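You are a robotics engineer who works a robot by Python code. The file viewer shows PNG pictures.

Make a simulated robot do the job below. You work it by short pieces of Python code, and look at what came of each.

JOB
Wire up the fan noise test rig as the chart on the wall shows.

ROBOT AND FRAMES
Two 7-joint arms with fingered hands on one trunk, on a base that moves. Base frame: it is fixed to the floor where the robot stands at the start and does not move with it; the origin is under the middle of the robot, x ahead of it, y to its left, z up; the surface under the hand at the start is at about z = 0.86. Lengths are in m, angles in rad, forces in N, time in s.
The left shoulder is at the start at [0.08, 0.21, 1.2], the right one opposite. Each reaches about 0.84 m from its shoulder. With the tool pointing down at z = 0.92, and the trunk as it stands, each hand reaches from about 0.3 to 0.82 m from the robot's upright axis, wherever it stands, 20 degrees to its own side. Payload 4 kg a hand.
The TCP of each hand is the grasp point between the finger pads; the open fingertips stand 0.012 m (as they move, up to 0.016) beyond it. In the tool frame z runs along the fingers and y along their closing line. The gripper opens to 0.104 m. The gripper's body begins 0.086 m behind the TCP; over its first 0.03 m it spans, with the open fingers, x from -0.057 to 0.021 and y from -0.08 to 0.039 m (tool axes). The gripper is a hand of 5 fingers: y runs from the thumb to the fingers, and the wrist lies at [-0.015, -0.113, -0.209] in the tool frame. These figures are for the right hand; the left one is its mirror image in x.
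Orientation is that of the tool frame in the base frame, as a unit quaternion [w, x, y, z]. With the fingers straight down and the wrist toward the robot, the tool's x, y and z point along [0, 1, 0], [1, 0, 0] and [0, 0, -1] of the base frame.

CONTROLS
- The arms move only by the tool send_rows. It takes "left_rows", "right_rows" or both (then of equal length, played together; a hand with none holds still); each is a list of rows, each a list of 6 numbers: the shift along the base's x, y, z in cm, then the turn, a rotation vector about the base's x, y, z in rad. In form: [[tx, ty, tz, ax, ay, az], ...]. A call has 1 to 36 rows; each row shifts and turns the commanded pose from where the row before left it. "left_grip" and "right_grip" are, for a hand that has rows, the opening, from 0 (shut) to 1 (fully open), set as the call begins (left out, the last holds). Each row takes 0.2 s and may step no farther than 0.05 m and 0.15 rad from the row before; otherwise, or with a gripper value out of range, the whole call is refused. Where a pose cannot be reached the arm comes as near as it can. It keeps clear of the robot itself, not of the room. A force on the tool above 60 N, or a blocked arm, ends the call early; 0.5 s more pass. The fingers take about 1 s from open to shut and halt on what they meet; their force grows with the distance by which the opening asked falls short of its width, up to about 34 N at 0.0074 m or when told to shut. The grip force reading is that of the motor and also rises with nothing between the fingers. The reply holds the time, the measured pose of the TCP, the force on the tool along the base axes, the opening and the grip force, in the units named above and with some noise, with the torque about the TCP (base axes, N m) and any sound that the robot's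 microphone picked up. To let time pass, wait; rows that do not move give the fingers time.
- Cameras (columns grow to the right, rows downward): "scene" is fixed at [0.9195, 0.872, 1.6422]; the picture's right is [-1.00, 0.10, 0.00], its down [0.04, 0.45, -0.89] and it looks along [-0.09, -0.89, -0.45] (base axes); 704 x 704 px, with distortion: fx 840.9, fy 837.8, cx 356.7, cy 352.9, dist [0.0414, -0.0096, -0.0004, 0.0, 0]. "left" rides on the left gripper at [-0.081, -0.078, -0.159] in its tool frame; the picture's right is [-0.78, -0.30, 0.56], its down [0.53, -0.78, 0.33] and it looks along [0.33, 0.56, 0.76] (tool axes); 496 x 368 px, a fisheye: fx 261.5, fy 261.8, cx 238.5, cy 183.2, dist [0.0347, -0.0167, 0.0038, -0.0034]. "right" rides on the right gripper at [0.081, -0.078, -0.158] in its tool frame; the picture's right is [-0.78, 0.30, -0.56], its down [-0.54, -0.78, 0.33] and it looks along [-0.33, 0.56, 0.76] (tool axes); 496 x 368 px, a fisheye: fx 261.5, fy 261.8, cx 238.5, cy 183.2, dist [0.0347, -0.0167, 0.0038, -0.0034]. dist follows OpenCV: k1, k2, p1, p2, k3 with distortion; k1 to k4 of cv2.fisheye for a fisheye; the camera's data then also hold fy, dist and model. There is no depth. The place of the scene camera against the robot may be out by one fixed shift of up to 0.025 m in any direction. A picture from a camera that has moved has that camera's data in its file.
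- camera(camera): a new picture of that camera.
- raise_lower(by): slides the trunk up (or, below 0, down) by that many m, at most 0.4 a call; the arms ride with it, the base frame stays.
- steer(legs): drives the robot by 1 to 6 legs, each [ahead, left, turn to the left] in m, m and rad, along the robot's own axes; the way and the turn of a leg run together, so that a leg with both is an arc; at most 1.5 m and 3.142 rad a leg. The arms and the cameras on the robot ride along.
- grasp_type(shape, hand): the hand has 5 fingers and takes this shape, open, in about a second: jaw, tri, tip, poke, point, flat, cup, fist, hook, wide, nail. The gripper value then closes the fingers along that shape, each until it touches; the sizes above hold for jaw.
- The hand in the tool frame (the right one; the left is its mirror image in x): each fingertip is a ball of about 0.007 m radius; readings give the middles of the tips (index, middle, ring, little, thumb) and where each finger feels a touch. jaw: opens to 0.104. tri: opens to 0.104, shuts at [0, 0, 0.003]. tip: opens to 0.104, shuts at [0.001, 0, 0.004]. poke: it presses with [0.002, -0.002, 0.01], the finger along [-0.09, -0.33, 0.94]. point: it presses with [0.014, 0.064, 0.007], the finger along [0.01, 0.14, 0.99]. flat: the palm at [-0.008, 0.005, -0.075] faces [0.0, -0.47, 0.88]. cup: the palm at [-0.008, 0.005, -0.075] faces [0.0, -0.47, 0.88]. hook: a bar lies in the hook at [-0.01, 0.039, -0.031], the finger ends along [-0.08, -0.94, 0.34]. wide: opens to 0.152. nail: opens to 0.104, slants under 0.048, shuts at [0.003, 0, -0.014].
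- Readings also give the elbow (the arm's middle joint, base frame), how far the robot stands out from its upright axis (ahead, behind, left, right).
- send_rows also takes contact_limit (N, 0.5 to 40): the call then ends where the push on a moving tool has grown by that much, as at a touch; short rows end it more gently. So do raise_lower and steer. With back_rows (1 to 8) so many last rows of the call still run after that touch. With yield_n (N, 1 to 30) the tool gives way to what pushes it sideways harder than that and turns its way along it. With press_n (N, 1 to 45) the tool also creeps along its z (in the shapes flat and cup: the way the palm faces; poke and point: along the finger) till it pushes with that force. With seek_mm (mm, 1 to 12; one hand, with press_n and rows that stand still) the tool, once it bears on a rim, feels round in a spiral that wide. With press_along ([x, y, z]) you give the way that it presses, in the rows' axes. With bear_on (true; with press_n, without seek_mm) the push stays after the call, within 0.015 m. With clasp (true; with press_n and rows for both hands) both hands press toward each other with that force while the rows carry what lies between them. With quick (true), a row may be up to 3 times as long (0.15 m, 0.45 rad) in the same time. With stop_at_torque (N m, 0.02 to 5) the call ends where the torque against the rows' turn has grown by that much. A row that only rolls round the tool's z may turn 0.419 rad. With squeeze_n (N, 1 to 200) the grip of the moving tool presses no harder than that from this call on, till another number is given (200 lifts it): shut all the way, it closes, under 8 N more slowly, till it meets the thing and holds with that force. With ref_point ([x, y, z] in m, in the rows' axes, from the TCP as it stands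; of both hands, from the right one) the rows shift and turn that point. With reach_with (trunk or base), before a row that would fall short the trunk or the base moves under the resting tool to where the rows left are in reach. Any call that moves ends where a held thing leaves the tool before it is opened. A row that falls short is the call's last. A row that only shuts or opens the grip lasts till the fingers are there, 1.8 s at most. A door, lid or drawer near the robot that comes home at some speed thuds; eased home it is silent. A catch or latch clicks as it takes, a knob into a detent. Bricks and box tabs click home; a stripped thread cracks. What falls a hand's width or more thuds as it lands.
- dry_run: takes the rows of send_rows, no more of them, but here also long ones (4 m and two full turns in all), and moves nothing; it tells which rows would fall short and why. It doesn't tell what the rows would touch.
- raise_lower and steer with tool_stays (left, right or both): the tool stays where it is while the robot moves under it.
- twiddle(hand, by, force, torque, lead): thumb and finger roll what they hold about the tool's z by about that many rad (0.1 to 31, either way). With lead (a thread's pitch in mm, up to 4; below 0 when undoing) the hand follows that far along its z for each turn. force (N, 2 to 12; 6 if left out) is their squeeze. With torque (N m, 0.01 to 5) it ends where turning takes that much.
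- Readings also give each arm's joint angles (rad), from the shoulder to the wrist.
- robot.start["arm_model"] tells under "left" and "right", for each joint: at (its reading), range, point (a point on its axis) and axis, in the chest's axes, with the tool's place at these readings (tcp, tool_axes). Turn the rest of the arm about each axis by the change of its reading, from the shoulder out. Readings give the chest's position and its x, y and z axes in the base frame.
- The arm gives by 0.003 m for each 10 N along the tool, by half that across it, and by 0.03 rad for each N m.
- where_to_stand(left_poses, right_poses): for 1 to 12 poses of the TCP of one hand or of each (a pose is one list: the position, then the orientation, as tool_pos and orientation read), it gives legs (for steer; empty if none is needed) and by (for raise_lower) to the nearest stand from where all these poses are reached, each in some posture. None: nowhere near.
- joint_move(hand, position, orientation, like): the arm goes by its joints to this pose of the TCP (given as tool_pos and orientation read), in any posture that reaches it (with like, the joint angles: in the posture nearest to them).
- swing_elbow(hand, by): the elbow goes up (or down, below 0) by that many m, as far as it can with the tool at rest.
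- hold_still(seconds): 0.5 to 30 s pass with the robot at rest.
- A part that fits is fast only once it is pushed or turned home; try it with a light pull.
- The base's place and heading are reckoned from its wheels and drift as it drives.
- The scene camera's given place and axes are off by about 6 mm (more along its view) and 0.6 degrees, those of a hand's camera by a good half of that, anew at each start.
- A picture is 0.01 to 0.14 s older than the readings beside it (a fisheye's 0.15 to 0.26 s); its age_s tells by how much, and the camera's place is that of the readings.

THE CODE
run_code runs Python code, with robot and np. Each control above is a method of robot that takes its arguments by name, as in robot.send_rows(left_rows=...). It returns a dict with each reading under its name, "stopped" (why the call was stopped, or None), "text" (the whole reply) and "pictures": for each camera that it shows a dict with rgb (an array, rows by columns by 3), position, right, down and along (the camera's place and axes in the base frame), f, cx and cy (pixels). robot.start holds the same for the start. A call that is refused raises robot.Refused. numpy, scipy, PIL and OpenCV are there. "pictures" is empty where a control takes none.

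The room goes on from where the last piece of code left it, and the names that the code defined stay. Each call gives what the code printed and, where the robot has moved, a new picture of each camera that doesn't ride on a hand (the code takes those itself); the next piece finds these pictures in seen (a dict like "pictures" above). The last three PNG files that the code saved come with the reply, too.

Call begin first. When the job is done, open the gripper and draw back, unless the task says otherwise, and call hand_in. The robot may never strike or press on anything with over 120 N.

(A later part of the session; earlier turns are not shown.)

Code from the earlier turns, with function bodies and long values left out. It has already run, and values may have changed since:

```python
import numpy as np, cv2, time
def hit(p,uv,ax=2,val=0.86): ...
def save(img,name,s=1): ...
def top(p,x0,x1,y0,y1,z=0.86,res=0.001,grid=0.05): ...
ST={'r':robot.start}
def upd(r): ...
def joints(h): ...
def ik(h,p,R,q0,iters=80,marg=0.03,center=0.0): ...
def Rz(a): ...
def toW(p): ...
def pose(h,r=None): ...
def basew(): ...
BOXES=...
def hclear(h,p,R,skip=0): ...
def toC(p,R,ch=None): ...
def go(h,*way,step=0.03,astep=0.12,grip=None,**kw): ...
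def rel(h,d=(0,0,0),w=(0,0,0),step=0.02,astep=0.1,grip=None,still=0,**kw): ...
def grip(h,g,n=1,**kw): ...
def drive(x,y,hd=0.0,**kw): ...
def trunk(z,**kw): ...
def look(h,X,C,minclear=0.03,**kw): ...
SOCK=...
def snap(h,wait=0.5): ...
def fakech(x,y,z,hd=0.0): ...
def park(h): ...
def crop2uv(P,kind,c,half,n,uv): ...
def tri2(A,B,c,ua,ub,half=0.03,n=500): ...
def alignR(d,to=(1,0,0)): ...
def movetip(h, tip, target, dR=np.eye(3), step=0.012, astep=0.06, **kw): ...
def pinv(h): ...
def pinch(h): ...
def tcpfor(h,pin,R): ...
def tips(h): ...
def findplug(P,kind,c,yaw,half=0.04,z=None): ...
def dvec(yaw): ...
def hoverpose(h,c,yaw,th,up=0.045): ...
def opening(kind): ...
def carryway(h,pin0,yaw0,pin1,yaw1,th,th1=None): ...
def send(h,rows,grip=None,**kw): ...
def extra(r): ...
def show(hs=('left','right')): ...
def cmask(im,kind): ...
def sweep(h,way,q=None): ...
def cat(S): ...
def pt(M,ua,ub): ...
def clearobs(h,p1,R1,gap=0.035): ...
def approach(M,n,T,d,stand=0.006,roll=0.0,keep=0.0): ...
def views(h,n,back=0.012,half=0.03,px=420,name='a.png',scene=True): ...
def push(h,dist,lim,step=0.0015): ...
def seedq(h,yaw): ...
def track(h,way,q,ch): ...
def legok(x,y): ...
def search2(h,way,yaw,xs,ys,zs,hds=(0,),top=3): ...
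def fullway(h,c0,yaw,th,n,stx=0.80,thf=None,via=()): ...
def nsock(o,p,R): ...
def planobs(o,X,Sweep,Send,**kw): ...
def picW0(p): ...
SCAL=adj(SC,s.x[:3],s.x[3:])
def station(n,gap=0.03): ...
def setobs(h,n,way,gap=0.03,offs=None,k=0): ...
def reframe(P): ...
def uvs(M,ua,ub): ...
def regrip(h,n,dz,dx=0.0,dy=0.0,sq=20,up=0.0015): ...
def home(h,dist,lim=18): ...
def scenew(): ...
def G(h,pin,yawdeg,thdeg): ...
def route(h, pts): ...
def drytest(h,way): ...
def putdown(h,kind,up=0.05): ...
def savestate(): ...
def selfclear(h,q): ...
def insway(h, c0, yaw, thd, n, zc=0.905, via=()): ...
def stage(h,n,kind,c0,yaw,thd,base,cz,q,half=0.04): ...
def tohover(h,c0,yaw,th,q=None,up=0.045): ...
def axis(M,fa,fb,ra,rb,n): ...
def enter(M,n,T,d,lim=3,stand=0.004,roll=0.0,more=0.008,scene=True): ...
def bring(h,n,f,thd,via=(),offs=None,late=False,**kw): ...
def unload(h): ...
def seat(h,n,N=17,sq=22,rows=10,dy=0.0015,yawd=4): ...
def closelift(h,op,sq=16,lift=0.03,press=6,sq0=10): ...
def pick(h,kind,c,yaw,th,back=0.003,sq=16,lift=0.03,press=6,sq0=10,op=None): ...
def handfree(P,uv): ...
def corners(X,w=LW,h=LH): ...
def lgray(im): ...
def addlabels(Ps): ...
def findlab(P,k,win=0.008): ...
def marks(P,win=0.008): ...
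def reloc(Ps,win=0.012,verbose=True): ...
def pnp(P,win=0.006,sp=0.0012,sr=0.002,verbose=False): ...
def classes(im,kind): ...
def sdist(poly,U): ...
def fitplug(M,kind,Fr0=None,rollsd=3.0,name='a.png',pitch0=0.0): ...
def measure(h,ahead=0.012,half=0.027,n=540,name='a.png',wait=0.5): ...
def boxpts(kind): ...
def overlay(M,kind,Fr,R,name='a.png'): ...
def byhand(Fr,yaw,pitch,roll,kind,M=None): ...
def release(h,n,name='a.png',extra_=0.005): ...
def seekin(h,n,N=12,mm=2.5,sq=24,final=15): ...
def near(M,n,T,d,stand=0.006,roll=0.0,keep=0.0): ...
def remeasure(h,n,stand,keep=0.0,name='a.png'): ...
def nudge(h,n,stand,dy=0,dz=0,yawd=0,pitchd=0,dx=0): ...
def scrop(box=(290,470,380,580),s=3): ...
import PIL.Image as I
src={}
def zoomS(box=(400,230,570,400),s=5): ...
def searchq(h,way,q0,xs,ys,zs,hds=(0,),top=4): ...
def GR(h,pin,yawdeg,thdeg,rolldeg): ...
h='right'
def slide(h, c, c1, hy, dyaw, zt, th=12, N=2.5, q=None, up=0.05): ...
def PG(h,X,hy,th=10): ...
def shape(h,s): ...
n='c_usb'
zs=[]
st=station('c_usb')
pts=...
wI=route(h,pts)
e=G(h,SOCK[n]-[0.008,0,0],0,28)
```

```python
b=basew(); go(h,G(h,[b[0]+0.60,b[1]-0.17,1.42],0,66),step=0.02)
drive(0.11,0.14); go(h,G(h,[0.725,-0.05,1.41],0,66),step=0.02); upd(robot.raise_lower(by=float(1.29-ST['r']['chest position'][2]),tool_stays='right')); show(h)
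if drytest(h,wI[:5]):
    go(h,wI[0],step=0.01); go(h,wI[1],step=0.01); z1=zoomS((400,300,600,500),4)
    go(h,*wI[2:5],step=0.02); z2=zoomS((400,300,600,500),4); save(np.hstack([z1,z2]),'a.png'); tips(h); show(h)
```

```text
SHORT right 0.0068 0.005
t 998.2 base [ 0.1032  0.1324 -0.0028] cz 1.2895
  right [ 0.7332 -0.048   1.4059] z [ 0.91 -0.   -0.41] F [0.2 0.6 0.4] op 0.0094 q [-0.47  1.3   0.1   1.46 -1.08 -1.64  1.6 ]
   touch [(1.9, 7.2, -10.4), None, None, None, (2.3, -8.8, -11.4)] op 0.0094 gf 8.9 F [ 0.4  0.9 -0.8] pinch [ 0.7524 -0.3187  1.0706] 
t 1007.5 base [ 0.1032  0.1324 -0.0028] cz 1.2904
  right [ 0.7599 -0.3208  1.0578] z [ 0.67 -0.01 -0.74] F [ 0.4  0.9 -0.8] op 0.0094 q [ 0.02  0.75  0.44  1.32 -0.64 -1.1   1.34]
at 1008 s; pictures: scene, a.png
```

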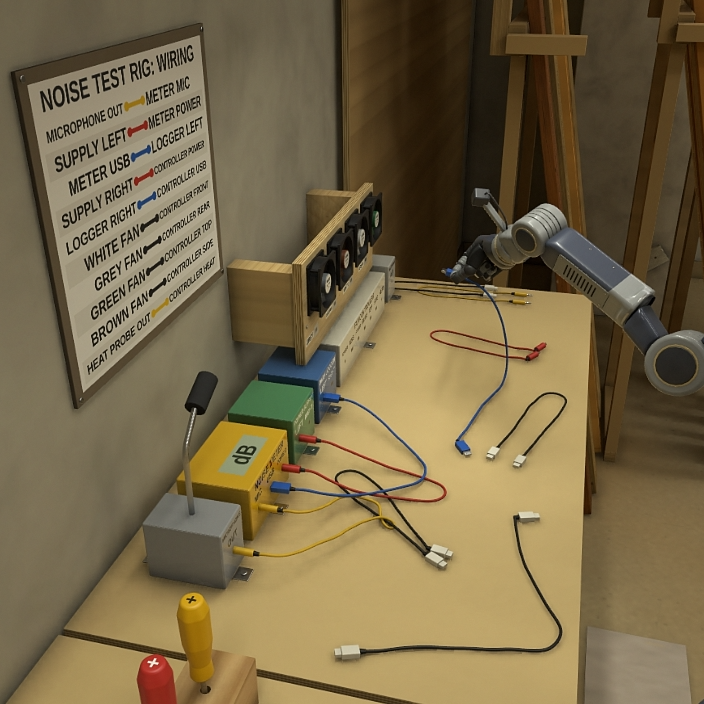

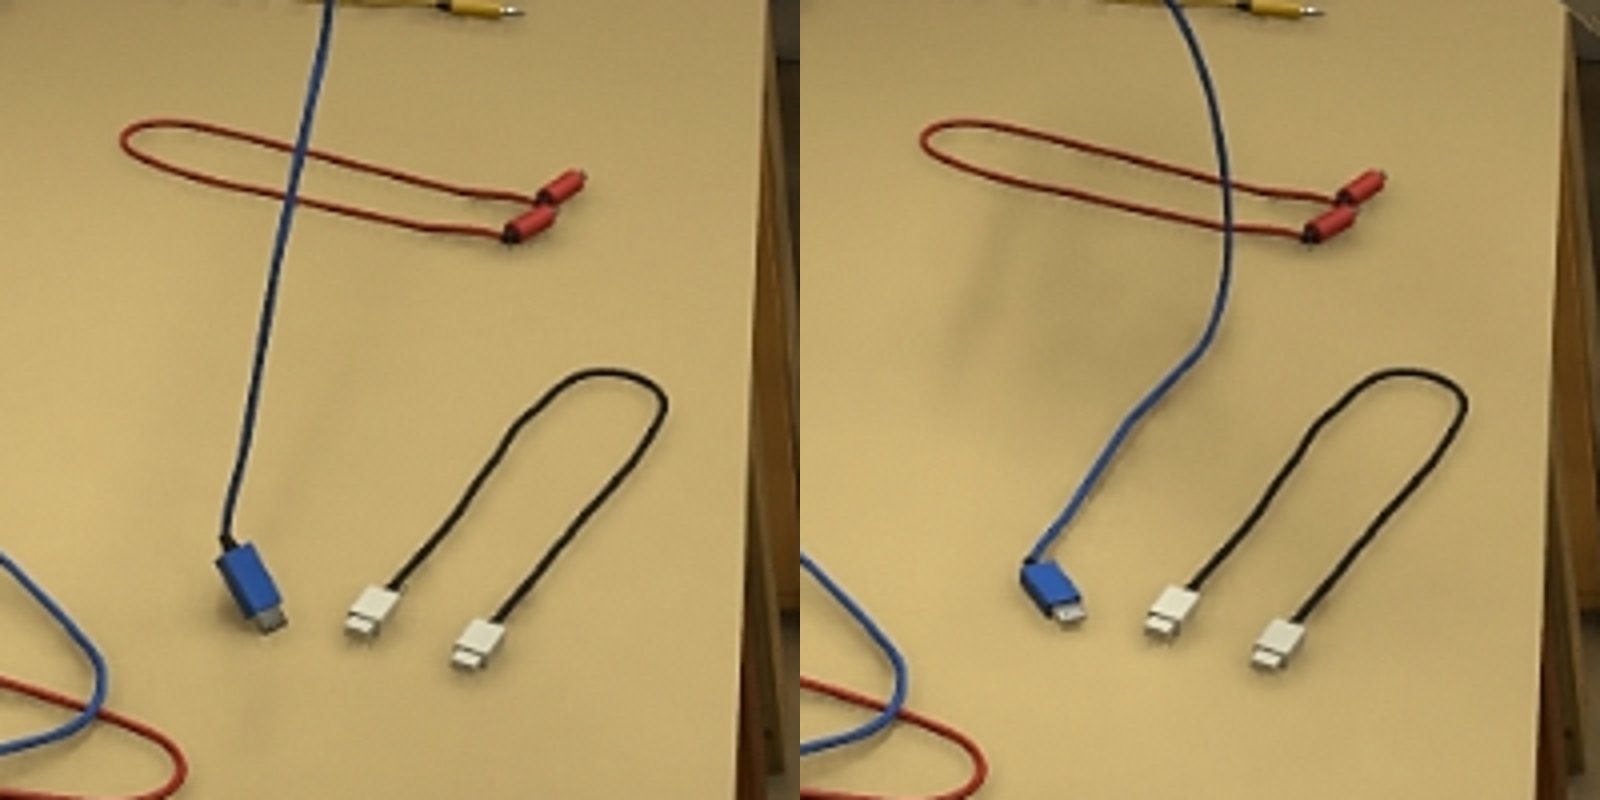

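```python
def arrive(h,n,w,offs=None,e=None):
    # w: way whose last pose is the station
    if not drytest(h,w): return None
    r=go(h,*w[:-1],step=0.02,astep=0.1)
    if r['stopped']: return None
    A=snap(h,0.5); tips(h); reloc([A],win=0.015)
    r=go(h,w[-1],step=0.012)
    p,R=w[-1]; setobs(h,n,[w[-1],e or (p+[0.04,0,0],R)],offs=offs)
    return measure(h)
drive(0.265,0.06,tool_stays='right'); upd(robot.raise_lower(by=float(1.27-ST['r']['chest position'][2]),tool_stays='right')); show(h)
M=arrive(h,n,wI[5:]); show(h)
```

```text
t 1012.8 base [ 0.2673  0.0612 -0.0038] cz 1.2702
  right [ 0.7606 -0.3187  1.0574] z [ 0.67 -0.   -0.74] F [ 0.3 -0.6  0.7] op 0.0094 q [-0.19  0.32  0.46  2.05 -0.56 -1.46  1.32]
   touch [(1.9, 7.5, -10.4), None, None, None, (2.2, -8.6, -11.3)] op 0.0094 gf 8.8 F [-0.2 -0.1  0.3] pinch [ 0.844  -0.2862  0.9036] 
reloc n=16 [-3.1  2.6  0.1 -1.4] med px 0.09
  obs 16 4.83 [ 0.7771 -0.0958  1.0061] [ 0.23 -0.9   0.36] [-0.11  0.48 -0.37  1.19  1.4  -1.06  2.04] (-0.08, 0.38, 0.1) (337, 120) socks 2
   touch [(2.5, 6.5, -9.8), None, None, None, (1.5, -9.6, -11.1)] op 0.0094 gf 8.6 F [-0.2  0.2 -0.4] pinch [ 0.8851 -0.2915  0.9023] 
   marks seen 9 8 c [ 0.8971 -0.2915  0.8993]
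t 1024.2 base [ 0.2642  0.0638 -0.0052] cz 1.27
  right [ 0.8899 -0.2934  0.8883] z [ 0.51  0.   -0.86] F [-0.2  0.2 -0.4] op 0.0094 q [-0.17  0.55  0.39  1.19 -0.8  -1.13  1.66]
at 1024 s; pictures: scene, a.png
```

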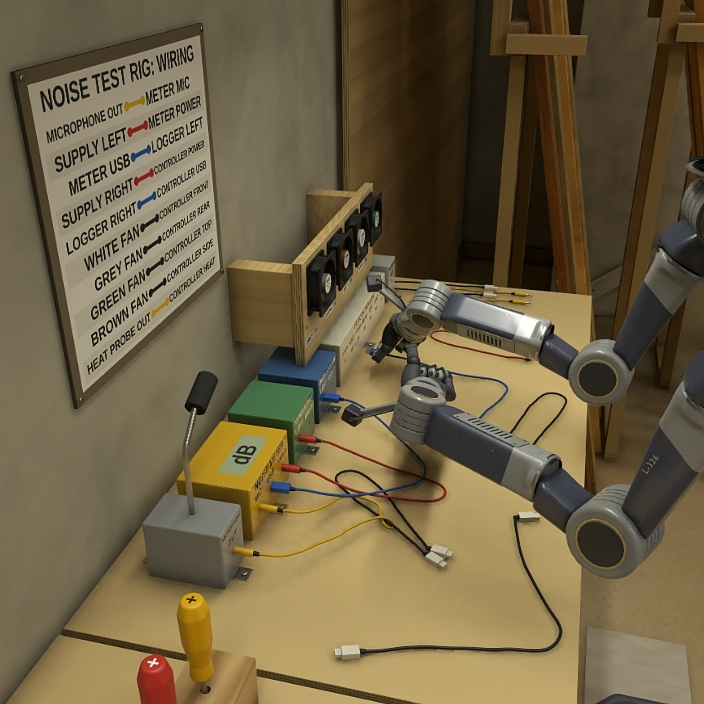

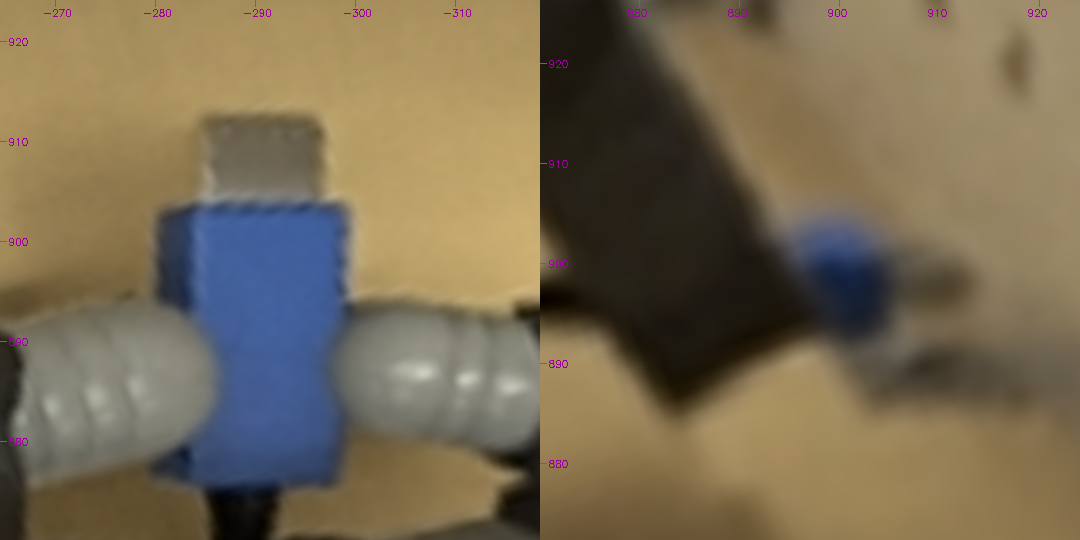

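```python
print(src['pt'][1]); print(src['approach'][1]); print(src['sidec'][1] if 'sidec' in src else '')
Fr=pt(M,(254,208),(345,282)); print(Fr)
T,d,roll=byhand(Fr,-1.0,1.0,0,'usb',M); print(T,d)
```

```text
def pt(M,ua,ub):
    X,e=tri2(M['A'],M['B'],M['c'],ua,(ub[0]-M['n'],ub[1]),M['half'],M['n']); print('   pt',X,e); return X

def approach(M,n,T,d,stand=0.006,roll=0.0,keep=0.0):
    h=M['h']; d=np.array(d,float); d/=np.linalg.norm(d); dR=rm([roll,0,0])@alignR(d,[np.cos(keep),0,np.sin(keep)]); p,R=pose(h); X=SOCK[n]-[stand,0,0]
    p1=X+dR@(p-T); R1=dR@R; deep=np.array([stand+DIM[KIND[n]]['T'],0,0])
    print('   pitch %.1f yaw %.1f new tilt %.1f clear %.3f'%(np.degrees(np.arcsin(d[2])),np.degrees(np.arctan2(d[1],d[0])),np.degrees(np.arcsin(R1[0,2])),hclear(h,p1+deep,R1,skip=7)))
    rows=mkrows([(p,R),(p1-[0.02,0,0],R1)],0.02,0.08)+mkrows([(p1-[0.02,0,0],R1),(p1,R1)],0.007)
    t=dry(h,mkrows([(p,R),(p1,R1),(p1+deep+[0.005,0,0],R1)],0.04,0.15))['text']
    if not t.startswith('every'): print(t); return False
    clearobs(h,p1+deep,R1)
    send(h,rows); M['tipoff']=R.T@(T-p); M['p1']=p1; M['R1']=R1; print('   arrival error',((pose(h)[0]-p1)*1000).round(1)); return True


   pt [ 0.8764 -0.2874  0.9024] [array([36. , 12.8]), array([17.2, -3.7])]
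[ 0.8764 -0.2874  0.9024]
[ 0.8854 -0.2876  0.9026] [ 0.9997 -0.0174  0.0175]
at 1024 s; pictures: b.png
```

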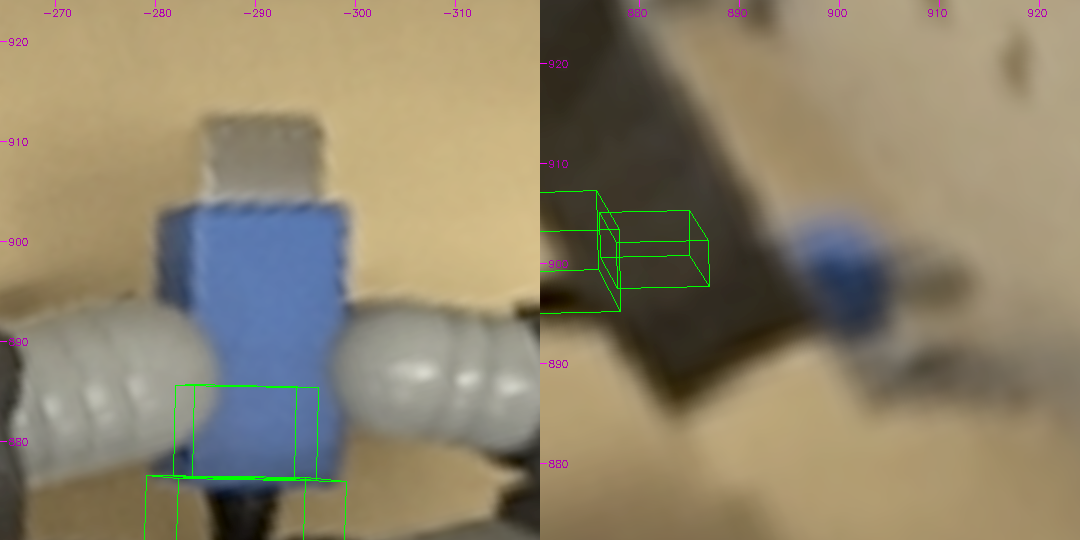

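```python
Fr=pt(M,(254,208),(876,280)); T,d,roll=byhand(Fr,-1.0,1.0,0,'usb',M); print(T,d)
```

```text
pt [ 0.9034 -0.2902  0.8987] [array([-0., -0.]), array([-0.,  0.])]
[ 0.9124 -0.2903  0.8988] [ 0.9997 -0.0174  0.0175]
at 1024 s; pictures: b.png
```

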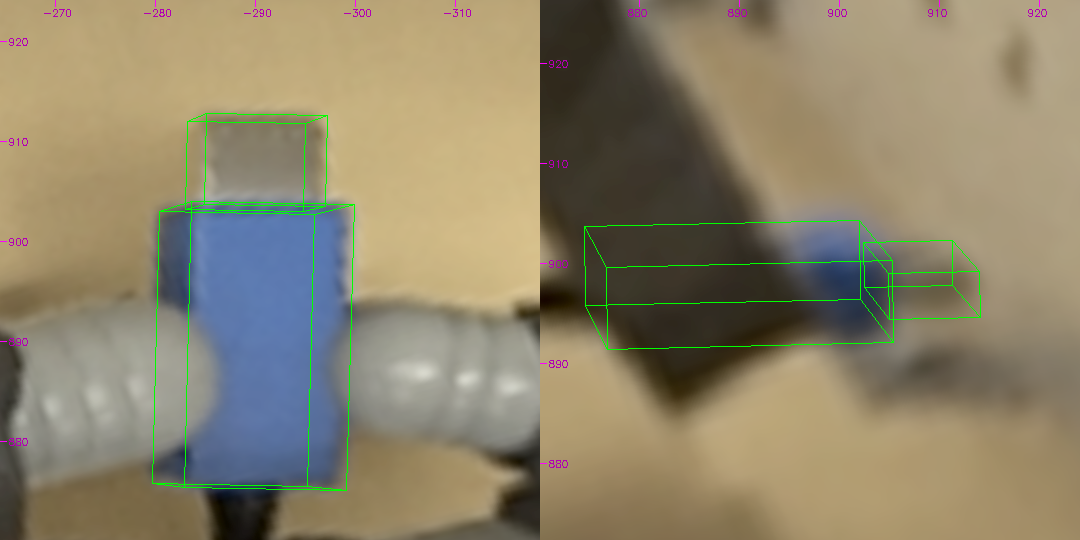

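```python
M2=near(M,n,T+[0,0.0002,0],d,stand=0.005)
```

```text
pitch 1.0 yaw -1.0 new tilt 29.7 clear 0.006
   observer aside 0.00 gap 0.046
   arrival error [-0.6  0.9  0.8]
   touch [(1.7, 6.7, -9.6), None, None, None, (1.6, -8.6, -10.2)] op 0.0094 gf 8.6 F [ 0.2 -0.2  0. ] pinch [ 0.9071 -0.2893  0.9051] 
   marks 5 7
at 1027 s; pictures: scene, a.png
```

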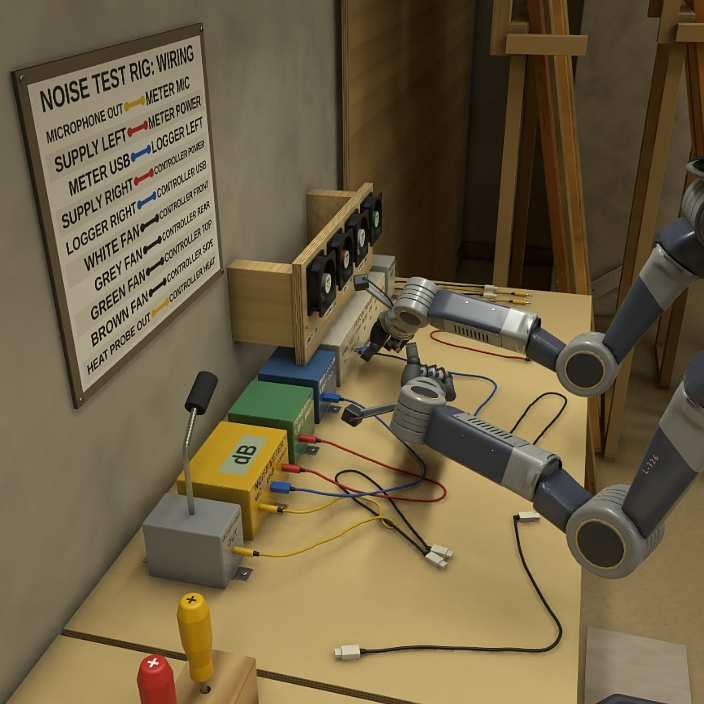

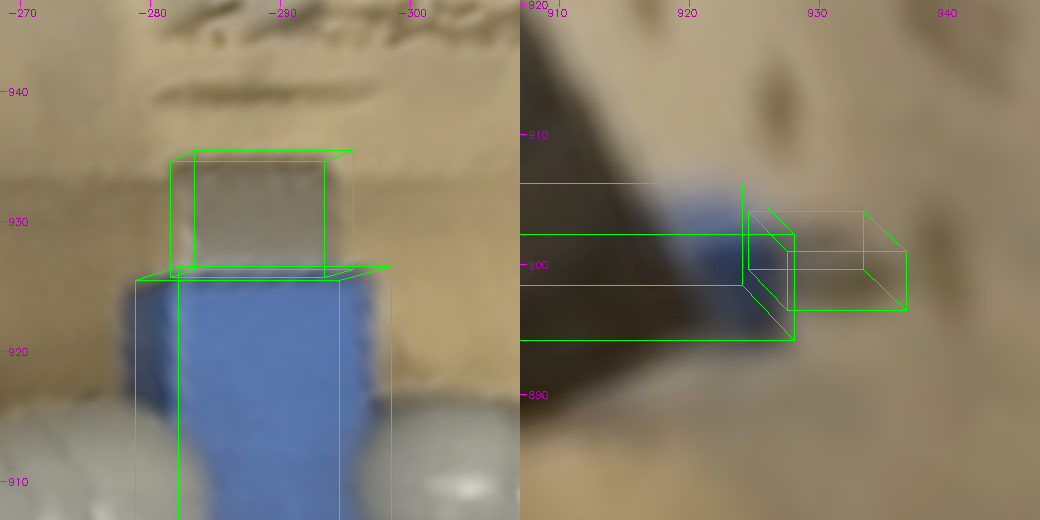

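```python
M2=nudge(h,n,0.004,dy=-1.1,dz=0,dx=1.0) if False else None
import dis
rel(h,[0.002,-0.0011,0.0],still=2); M2=remeasure(h,n,0.004,name='b.png')
m,r=push(h,0.012,2.5,step=0.0008); M3=remeasure(h,n,0.004-m)
```

```text
touch [(2.8, 6.6, -9.9), None, None, None, (1.7, -9.1, -11.3)] op 0.0094 gf 8.7 F [-0.1  0.1 -0.5] pinch [ 0.9095 -0.2906  0.9053] 
   marks 5 8
   [stopped in row 9 (right hand): contact]
   moved [ 3.8  0.1 -1.6]
   touch [(2.9, 7.0, -12.0), None, None, None, (2.4, -9.2, -11.8)] op 0.0088 gf 12.2 F [-0.5 -1.   0. ] pinch [ 0.9133 -0.2905  0.9037] 
   touch [(1.4, 6.9, -10.8), None, None, None, (0.8, -9.4, -11.4)] op 0.0084 gf 9.0 F [-0.8 -0.5 -0.3] pinch [ 0.9142 -0.2902  0.9041] 
   marks 2 6
at 1030 s; pictures: scene, b.png, a.png
```

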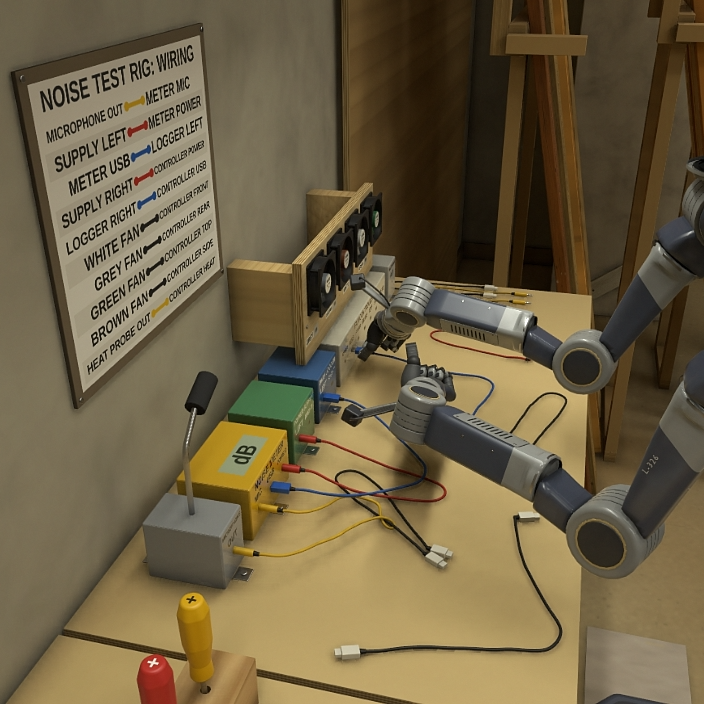

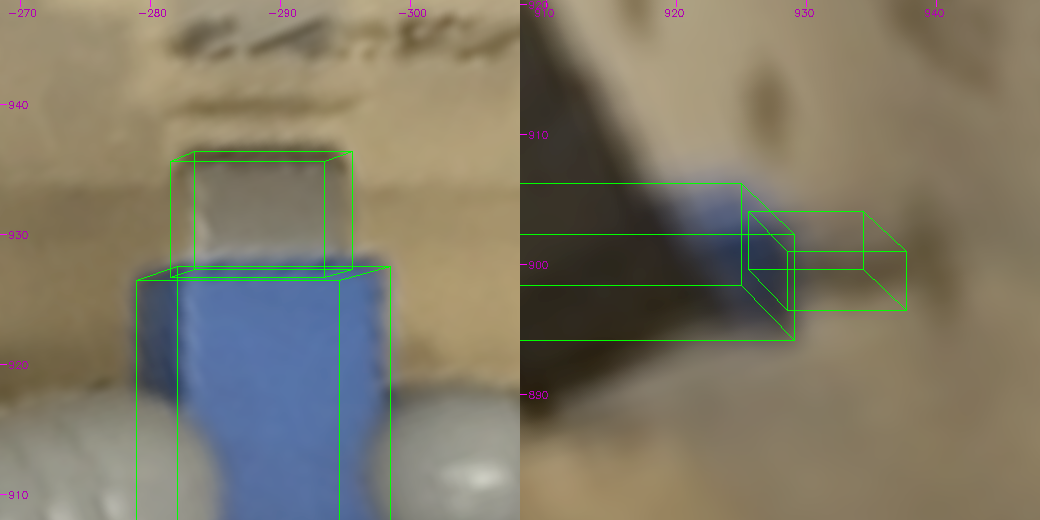

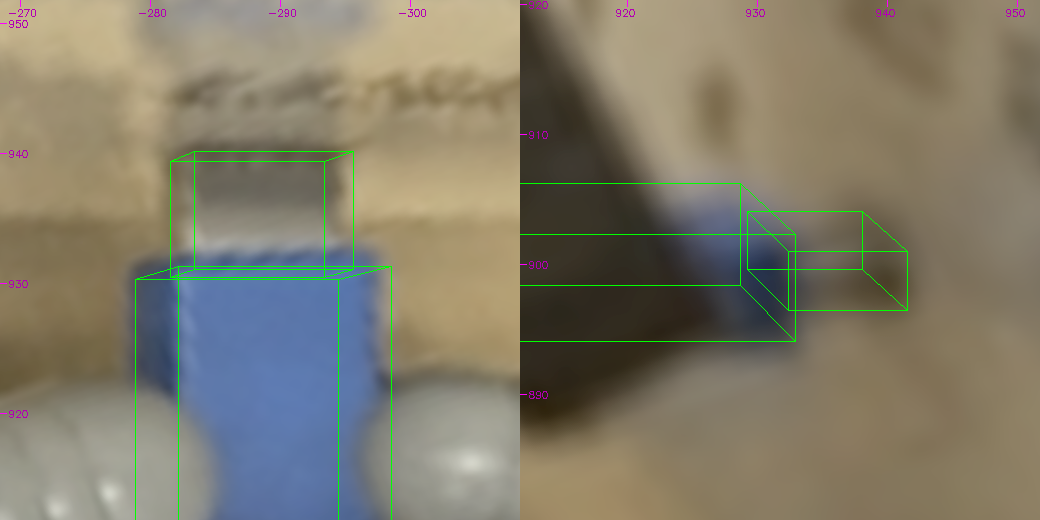

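```python
def press(h,N,rows=8):
    p0=pinch(h); r=send(h,[[0.]*6]*rows,press_n=N,press_along=[1,0,0]); print('   N',N,'moved',((pinch(h)-p0)*1000).round(1)); tips(h); return 'snap' in str(r.get('heard',''))
grip(h,0.0,squeeze_n=24); rel(h,[0,-0.0003,0.0006],still=1)
sn=press(h,5,6)
M3=remeasure(h,n,-0.004)
```

```text
N 5 moved [ 3.5 -0.3  0.9]
   touch [(0.6, 6.4, -9.5), None, None, None, (0.2, -8.5, -10.7)] op 0.0081 gf 23.8 F [-3.2 -1.1 -0.1] pinch [ 0.9164 -0.2899  0.905 ] 
   touch [(1.6, 6.8, -12.2), None, None, None, (1.5, -9.4, -13.3)] op 0.0086 gf 24.1 F [-2.9 -1.   0.2] pinch [ 0.9167 -0.2903  0.9047] 
   marks 2 7
at 1034 s; pictures: scene, a.png
```

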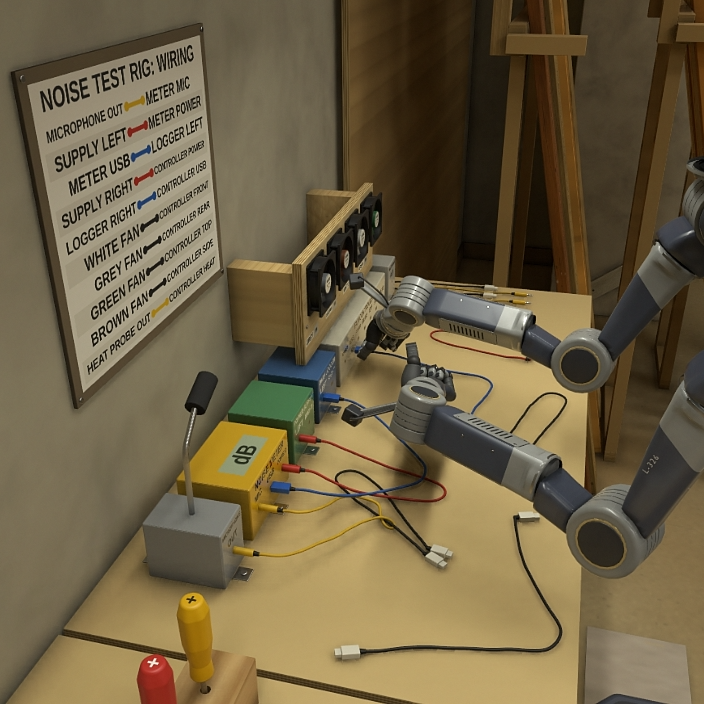

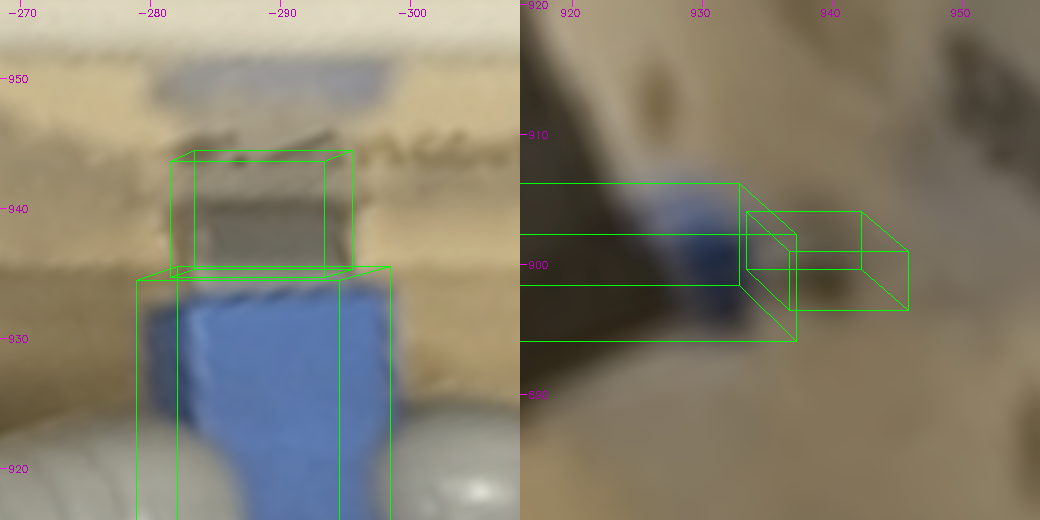

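```python
movetip(h,pinch(h),pinch(h)+[0,0.0018,0],Rz(np.radians(-2)),step=0.002,astep=0.04); tips(h)
sn=press(h,9,8)
M3=remeasure(h,n,-0.006)
```

```text
touch [(2.4, 7.2, -11.7), None, None, None, (1.5, -9.5, -12.9)] op 0.0086 gf 24.1 F [-3.2 -2.  -0.3] pinch [ 0.9153 -0.2895  0.9033] 
   N 9 moved [ 4.6 -0.3  1.6]
   touch [(3.1, 7.0, -13.0), None, None, None, (2.0, -9.2, -14.3)] op 0.0086 gf 24.1 F [-6.5 -1.5  0.2] pinch [ 0.9199 -0.2899  0.9049] 
   touch [(2.5, 7.3, -12.6), None, None, None, (2.0, -9.6, -14.8)] op 0.0086 gf 24.3 F [-9.2 -0.7  0. ] pinch [ 0.92   -0.2899  0.9049] 
   marks 2 0
at 1036 s; pictures: scene, a.png
```

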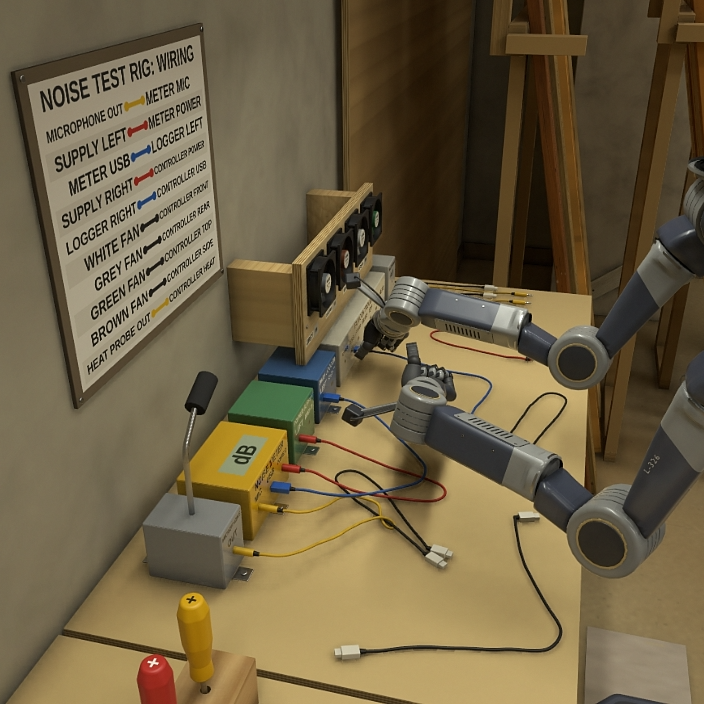

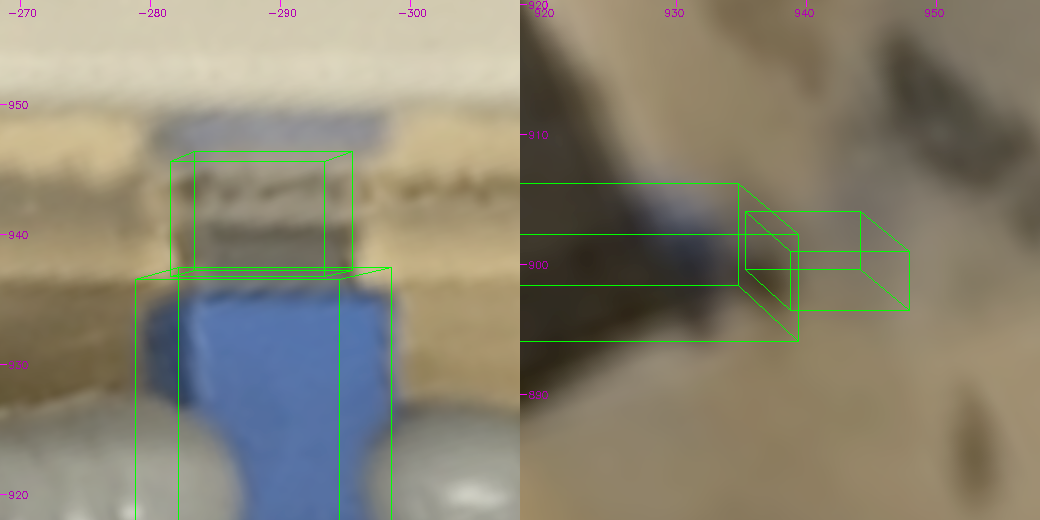

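```python
sn=press(h,13,8)
if not sn: sn=press(h,16,8)
M3=remeasure(h,n,-0.009)
```

```text
N 13 moved [ 2.   0.5 -0. ]
   touch [(3.2, 6.8, -12.4), None, None, None, (1.9, -9.0, -13.5)] op 0.0088 gf 24.3 F [-10.7  -0.9   0.8] pinch [ 0.9219 -0.2894  0.9049] 
   [heard: snap]
   N 16 moved [ 2.2  0.6 -0.7]
   touch [(1.6, 7.3, -12.7), None, None, None, (2.3, -8.9, -13.2)] op 0.0089 gf 24.1 F [-13.    0.3   1. ] pinch [ 0.9241 -0.2888  0.9042] HEARD snap
   touch [(1.9, 7.5, -12.8), None, None, None, (1.2, -8.8, -14.5)] op 0.0089 gf 24.0 F [-15.9   1.6   1.6] pinch [ 0.9241 -0.2888  0.9042] 
   marks 2 0
at 1040 s; pictures: scene, a.png
```

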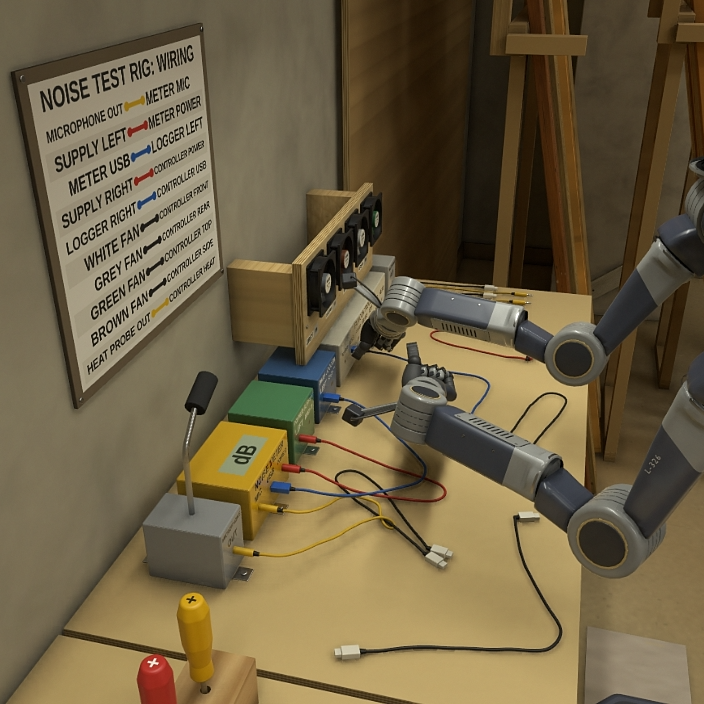

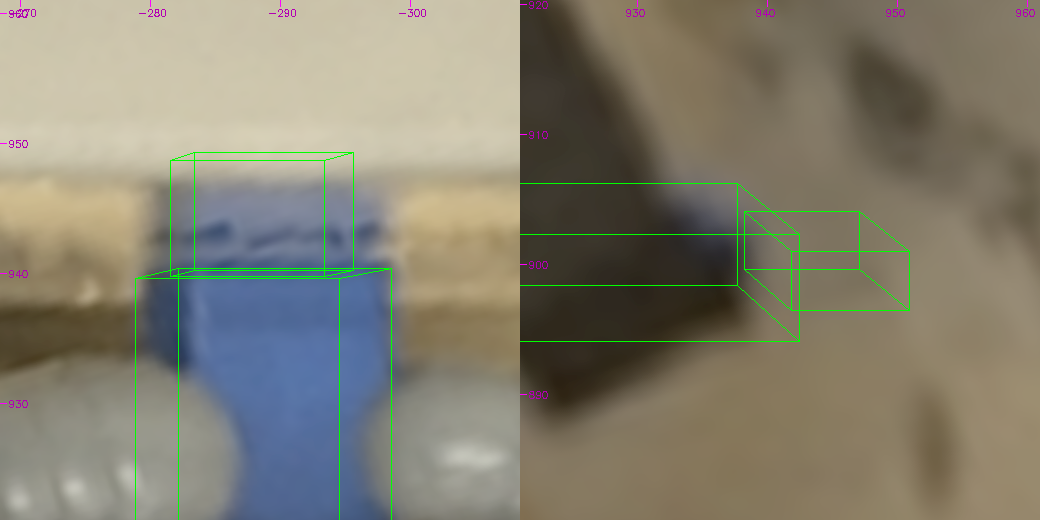

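```python
release(h,n,extra_=0.006)
rel('left',[-0.08,0.03,0.06],step=0.04); park('left')
rel(h,[-0.05,0,0.10],step=0.04); drive(0.12,-0.10)
A=look('right',[0.66,-0.43,0.86],[0.68,-0.40,1.13]); A=snap(h); reloc([A]); save(top(A,0.50,0.86,-0.60,-0.24,z=0.866,res=0.0004),'b.png')
```

```text
reloc: too few 0
at 1059 s; pictures: scene, a.png, b.png
```

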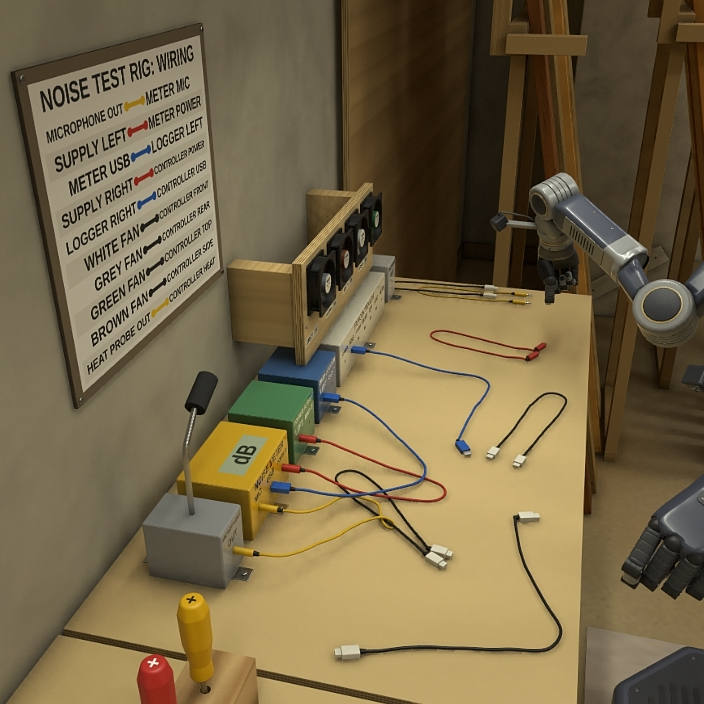

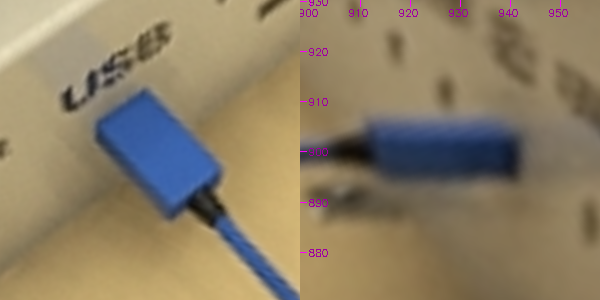

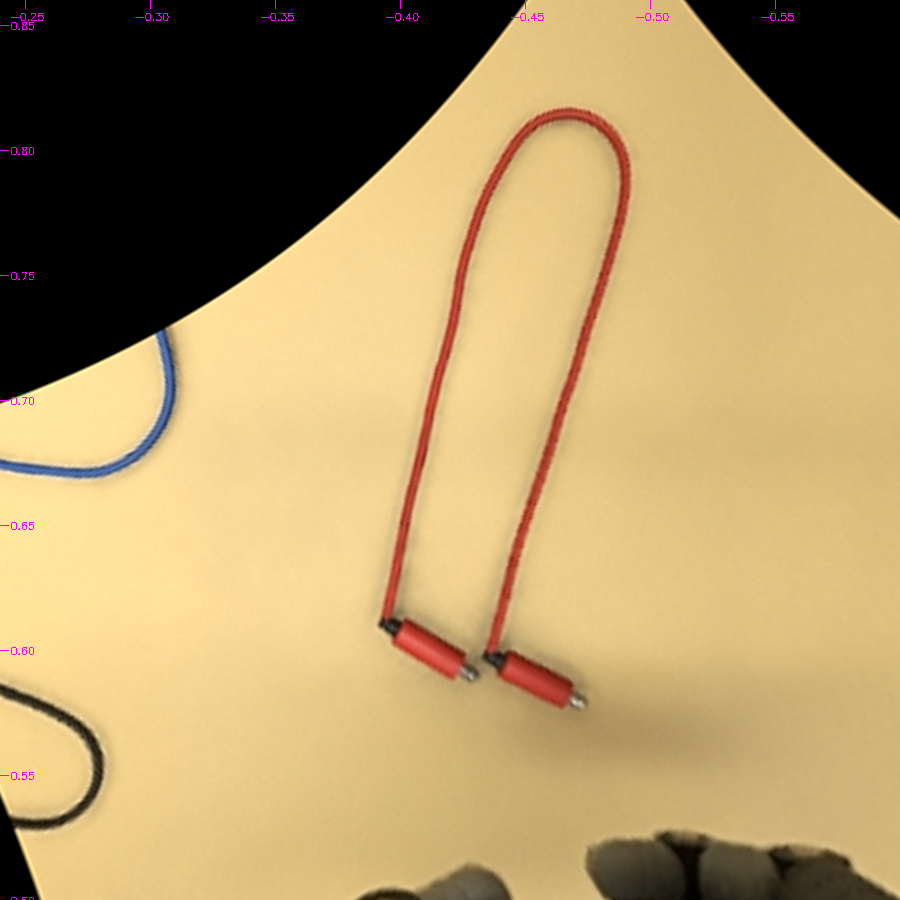

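```python
h='left'; n='s_right'; c0=np.array([0.601,-0.412]); yw=np.radians(-120)
w1=route(h,[([c0[0],c0[1],0.867],-120,12),([c0[0],c0[1],0.90],-120,12),([0.66,-0.34,0.95],-60,12),([0.70,-0.24,0.96],0,12)])
o=search2(h,w1,yw,[0.0,0.06,0.12,0.17],[-0.8,-0.7,-0.6,-0.5],[1.24,1.30])
st=station(n)
w2=[G(h,[0.70,-0.24,0.96],0,12),GR(h,[0.80,-0.06,0.94],0,12,-12),GR(h,st-[0.04,0,0],0,12,-12),GR(h,st,0,12,-12),GR(h,SOCK[n]-[0.012,0,0],0,12,-12),G(h,SOCK[n]-[0.02,0,0],0,32),G(h,station('c_pow')-[0.04,0,0],0,32),G(h,SOCK['c_pow']-[0.012,0,0],0,31)]
o2=search2(h,w2[1:],0.0,[0.22,0.25,0.28,0.31],[-0.5,-0.44,-0.38,-0.32],[1.22,1.26,1.30],hds=(0,-0.15),top=5)
print([round(hclear(h,*GR(h,SOCK[n]-[0.016,0,-0.003],0,th,ro),skip=7),4) for th in (8,12) for ro in (-8,-12,-16)])
```

```text
plan left 0.45 (0.06, -0.8, 1.24, 0.0) [ 1.09  1.02 -1.26  0.92  1.58 -1.14 -0.85] [ 0.69  1.27 -1.1   0.57  0.39 -1.27  1.55] m 0.53 q2 1.05 c 0.177
  plan left 0.45 (0.06, -0.7, 1.24, 0.0) [ 1.07  0.94 -1.36  1.19  1.41 -1.03 -0.54] [ 0.63  1.16 -1.05  0.85  0.26 -1.51  1.71] m 0.49 q2 0.98 c 0.174
  plan left 0.45 (0.06, -0.7, 1.3, 0.0) [ 1.03  0.85 -1.36  1.04  1.42 -0.95 -0.68] [ 0.57  1.04 -0.94  0.74  0.11 -1.39  1.71] m 0.62 q2 0.85 c 0.177
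  no plan left
[np.float64(0.0162), np.float64(0.0143), np.float64(0.0124), np.float64(0.0183), np.float64(0.018), np.float64(0.0164)]
at 1059 s; pictures: none, as the robot has not moved
```

```python
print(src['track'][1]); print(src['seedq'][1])
for nm,ww in (('s_right',w2[1:5]),('fix',w2[4:6]),('c_pow',w2[6:8])):
    print(nm); o2=search2(h,ww,0.0,[0.19,0.22,0.25,0.28,0.31],[-0.6,-0.5,-0.44,-0.38,-0.32,-0.25],[1.22,1.26,1.30],hds=(0,-0.15),top=3)
```

```text
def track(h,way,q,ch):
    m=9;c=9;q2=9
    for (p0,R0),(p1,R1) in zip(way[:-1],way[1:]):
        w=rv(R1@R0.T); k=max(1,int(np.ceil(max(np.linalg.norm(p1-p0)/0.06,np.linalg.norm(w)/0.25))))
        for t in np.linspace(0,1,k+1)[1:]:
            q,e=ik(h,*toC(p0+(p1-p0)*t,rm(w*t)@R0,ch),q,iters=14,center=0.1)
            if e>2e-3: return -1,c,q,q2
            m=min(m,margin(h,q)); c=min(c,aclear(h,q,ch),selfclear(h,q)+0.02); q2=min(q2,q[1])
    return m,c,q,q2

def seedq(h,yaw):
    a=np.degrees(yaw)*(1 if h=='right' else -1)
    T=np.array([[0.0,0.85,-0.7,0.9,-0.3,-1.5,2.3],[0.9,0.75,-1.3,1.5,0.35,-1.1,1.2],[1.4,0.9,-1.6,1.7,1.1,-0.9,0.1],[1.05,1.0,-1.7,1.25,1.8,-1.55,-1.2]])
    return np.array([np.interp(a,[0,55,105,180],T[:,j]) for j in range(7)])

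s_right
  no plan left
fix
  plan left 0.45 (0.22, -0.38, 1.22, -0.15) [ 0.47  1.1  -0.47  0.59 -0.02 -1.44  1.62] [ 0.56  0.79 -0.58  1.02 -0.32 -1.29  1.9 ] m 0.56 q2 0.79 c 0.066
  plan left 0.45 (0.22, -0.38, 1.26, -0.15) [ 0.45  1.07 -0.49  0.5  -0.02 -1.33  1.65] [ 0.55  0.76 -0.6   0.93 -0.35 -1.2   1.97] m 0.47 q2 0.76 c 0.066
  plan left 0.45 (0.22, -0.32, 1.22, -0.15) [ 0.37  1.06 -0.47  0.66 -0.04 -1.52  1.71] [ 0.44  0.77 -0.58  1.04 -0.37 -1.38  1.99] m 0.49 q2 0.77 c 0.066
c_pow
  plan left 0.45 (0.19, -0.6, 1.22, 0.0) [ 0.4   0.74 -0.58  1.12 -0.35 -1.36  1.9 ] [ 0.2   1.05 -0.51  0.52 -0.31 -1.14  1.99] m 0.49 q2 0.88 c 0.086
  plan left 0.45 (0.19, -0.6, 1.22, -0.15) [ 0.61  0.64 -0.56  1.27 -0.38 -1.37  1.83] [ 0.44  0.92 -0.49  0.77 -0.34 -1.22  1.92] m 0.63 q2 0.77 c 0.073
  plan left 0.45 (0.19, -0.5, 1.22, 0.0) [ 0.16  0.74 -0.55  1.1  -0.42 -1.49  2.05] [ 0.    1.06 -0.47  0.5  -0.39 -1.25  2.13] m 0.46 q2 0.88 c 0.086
at 1059 s; pictures: none, as the robot has not moved
```

```python
def evalb(h,way,b,q0=None,yaw=0.0):
    ch=fakech(*b); q,e=ik(h,*toC(*way[0],ch),seedq(h,yaw-b[3]) if q0 is None else q0,iters=60,center=0.1)
    m,c,q1,q2=track(h,way,q,ch); print('  ',b,'e %.4f m %.2f c %.3f q2 %.2f'%(e,m,c,q2),q.round(2),q1.round(2),legok(b[0],b[1]))
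for b in [(0.23,-0.40,1.23,-0.15),(0.26,-0.42,1.25,-0.15),(0.25,-0.45,1.24,-0.15),(0.27,-0.42,1.24,0),(0.24,-0.46,1.24,-0.1)]:
    evalb(h,w2[1:],b)
```

```text
(0.23, -0.4, 1.23, -0.15) e 0.0000 m 0.25 c 0.038 q2 0.55 [ 0.63  0.68 -0.45  1.47 -0.16 -1.87  1.51] [-0.02  0.81 -0.31  0.88 -0.58 -1.49  2.15] True
   (0.26, -0.42, 1.25, -0.15) e 0.0000 m 0.29 c 0.038 q2 0.42 [ 0.72  0.57 -0.46  1.56 -0.18 -1.83  1.45] [ 0.06  0.67 -0.36  1.04 -0.58 -1.51  2.13] True
   (0.25, -0.45, 1.24, -0.15) e 0.0000 m 0.31 c 0.038 q2 0.43 [ 0.77  0.64 -0.45  1.49 -0.14 -1.81  1.4 ] [ 0.14  0.69 -0.38  1.05 -0.55 -1.48  2.08] True
   (0.27, -0.42, 1.24, 0) e 0.0000 m 0.26 c 0.038 q2 0.51 [ 0.54  0.65 -0.51  1.5  -0.13 -1.86  1.52] [-0.12  0.77 -0.37  0.93 -0.55 -1.5   2.16] True
   (0.24, -0.46, 1.24, -0.1) e 0.0000 m 0.35 c 0.038 q2 0.50 [ 0.71  0.7  -0.48  1.4  -0.1  -1.78  1.43] [ 0.1   0.76 -0.41  0.94 -0.51 -1.44  2.1 ] True
at 1059 s; pictures: none, as the robot has not moved
```

```python
w1=route(h,[([c0[0],c0[1],0.867],-120,12),([c0[0],c0[1],0.90],-120,12),([0.63,-0.35,0.95],-60,12),([0.65,-0.26,0.96],0,12)])
for b in [(0.06,-0.6,1.24,-0.1),(0.02,-0.6,1.24,-0.1),(0.04,-0.55,1.26,-0.1),(0.08,-0.62,1.26,-0.1),(0.0,-0.52,1.24,-0.1)]: evalb(h,w1,b,yaw=yw)
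print(ST['r']['stands out'], toW(np.array(ST['r']['right_elbow'])), pose('right')[0], basew())
print(hit(SCAL,[[600,490],[607,460],[590,517],[665,390]],2,0.0))
```

```text
(0.06, -0.6, 1.24, -0.1) e 0.0000 m 0.13 c 0.170 q2 0.82 [ 1.14  0.87 -1.46  1.42  1.2  -0.96 -0.22] [ 0.73  0.92 -1.    1.35  0.06 -1.88  1.83] True
   (0.02, -0.6, 1.24, -0.1) e 0.0000 m 0.22 c 0.173 q2 0.91 [ 0.99  0.92 -1.37  1.25  1.26 -0.95 -0.28] [ 0.64  1.03 -1.03  1.14  0.15 -1.78  1.87] True
   (0.04, -0.55, 1.26, -0.1) e 0.0000 m 0.15 c 0.173 q2 0.78 [ 0.96  0.84 -1.44  1.33  1.12 -0.89 -0.12] [ 0.53  0.89 -0.92  1.22 -0.01 -1.86  1.89] True
   (0.08, -0.62, 1.26, -0.1) e 0.0000 m 0.17 c 0.168 q2 0.69 [ 1.25  0.82 -1.52  1.44  1.2  -0.95 -0.3 ] [ 0.78  0.79 -0.93  1.41 -0.07 -1.83  1.74] True
   (0.0, -0.52, 1.24, -0.1) e 0.0000 m 0.18 c 0.173 q2 0.94 [ 0.77  0.93 -1.35  1.2   1.16 -0.88 -0.07] [ 0.42  1.07 -1.    1.01  0.16 -1.83  1.99] True
[0.527, 0.272, 0.585, 0.399] [ 0.4026 -0.208   1.0738] [ 0.5766 -0.4305  0.9696] [ 0.1235 -0.0994 -0.0062]
[[ 0.3589 -1.2238  0.    ]
 [ 0.3367 -1.4049  0.    ]
 [ 0.3881 -1.0734  0.    ]
 [ 0.1178 -1.9596  0.    ]]
at 1059 s; pictures: none, as the robot has not moved
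```

```python
b=basew(); pr,Rr=G('right',[b[0]+0.44,b[1]-0.17,1.12],10,50)
if drytest('right',[(pose('right')[0]+[0,0,0.08],pose('right')[1]),(pr,Rr)]): go('right',(pose('right')[0]+[0,0,0.08],pose('right')[1]),(pr,Rr),step=0.04)
show('right'); print(ST['r']['stands out'])
drive(0.03,-0.60,-0.1); trunk(1.25)
tohover(h,c0,yw,np.radians(12),np.array([0.99,0.92,-1.37,1.25,1.26,-0.95,-0.28])); show(h)
A=snap(h); f,im=findplug(A,'bar',c0,yw,half=0.04); save(im,'a.png')
B=snap('right',0); save(np.array(I.fromarray(B['rgb']).resize((992,736),I.LANCZOS)),'b.png')
```

```text
t 1062.1 base [ 0.1235 -0.0994 -0.0062] cz 1.2712
  right [ 0.5726 -0.269   1.1084] z [ 0.76  0.13 -0.64] F [ 0.4  0.1 -0.4] op 0.0218 q [-1.47  0.52  1.11  2.22 -1.11 -1.41  1.47]
[0.46, 0.272, 0.585, 0.274]
t 1070.8 base [ 0.0306 -0.5894 -0.0832] cz 1.2497
  left [ 0.6049 -0.3803  0.8897] z [-0.1  -0.18 -0.98] F [ 0.3 -0.2 -0.2] op 0.0234 q [ 1.02  0.91 -1.26  1.25  1.27 -1.07 -0.36]
   plug bar [ 0.6031 -0.4014] yaw -121.0 len 29.6 wid 12.9
at 1071 s; pictures: scene, a.png, b.png
```

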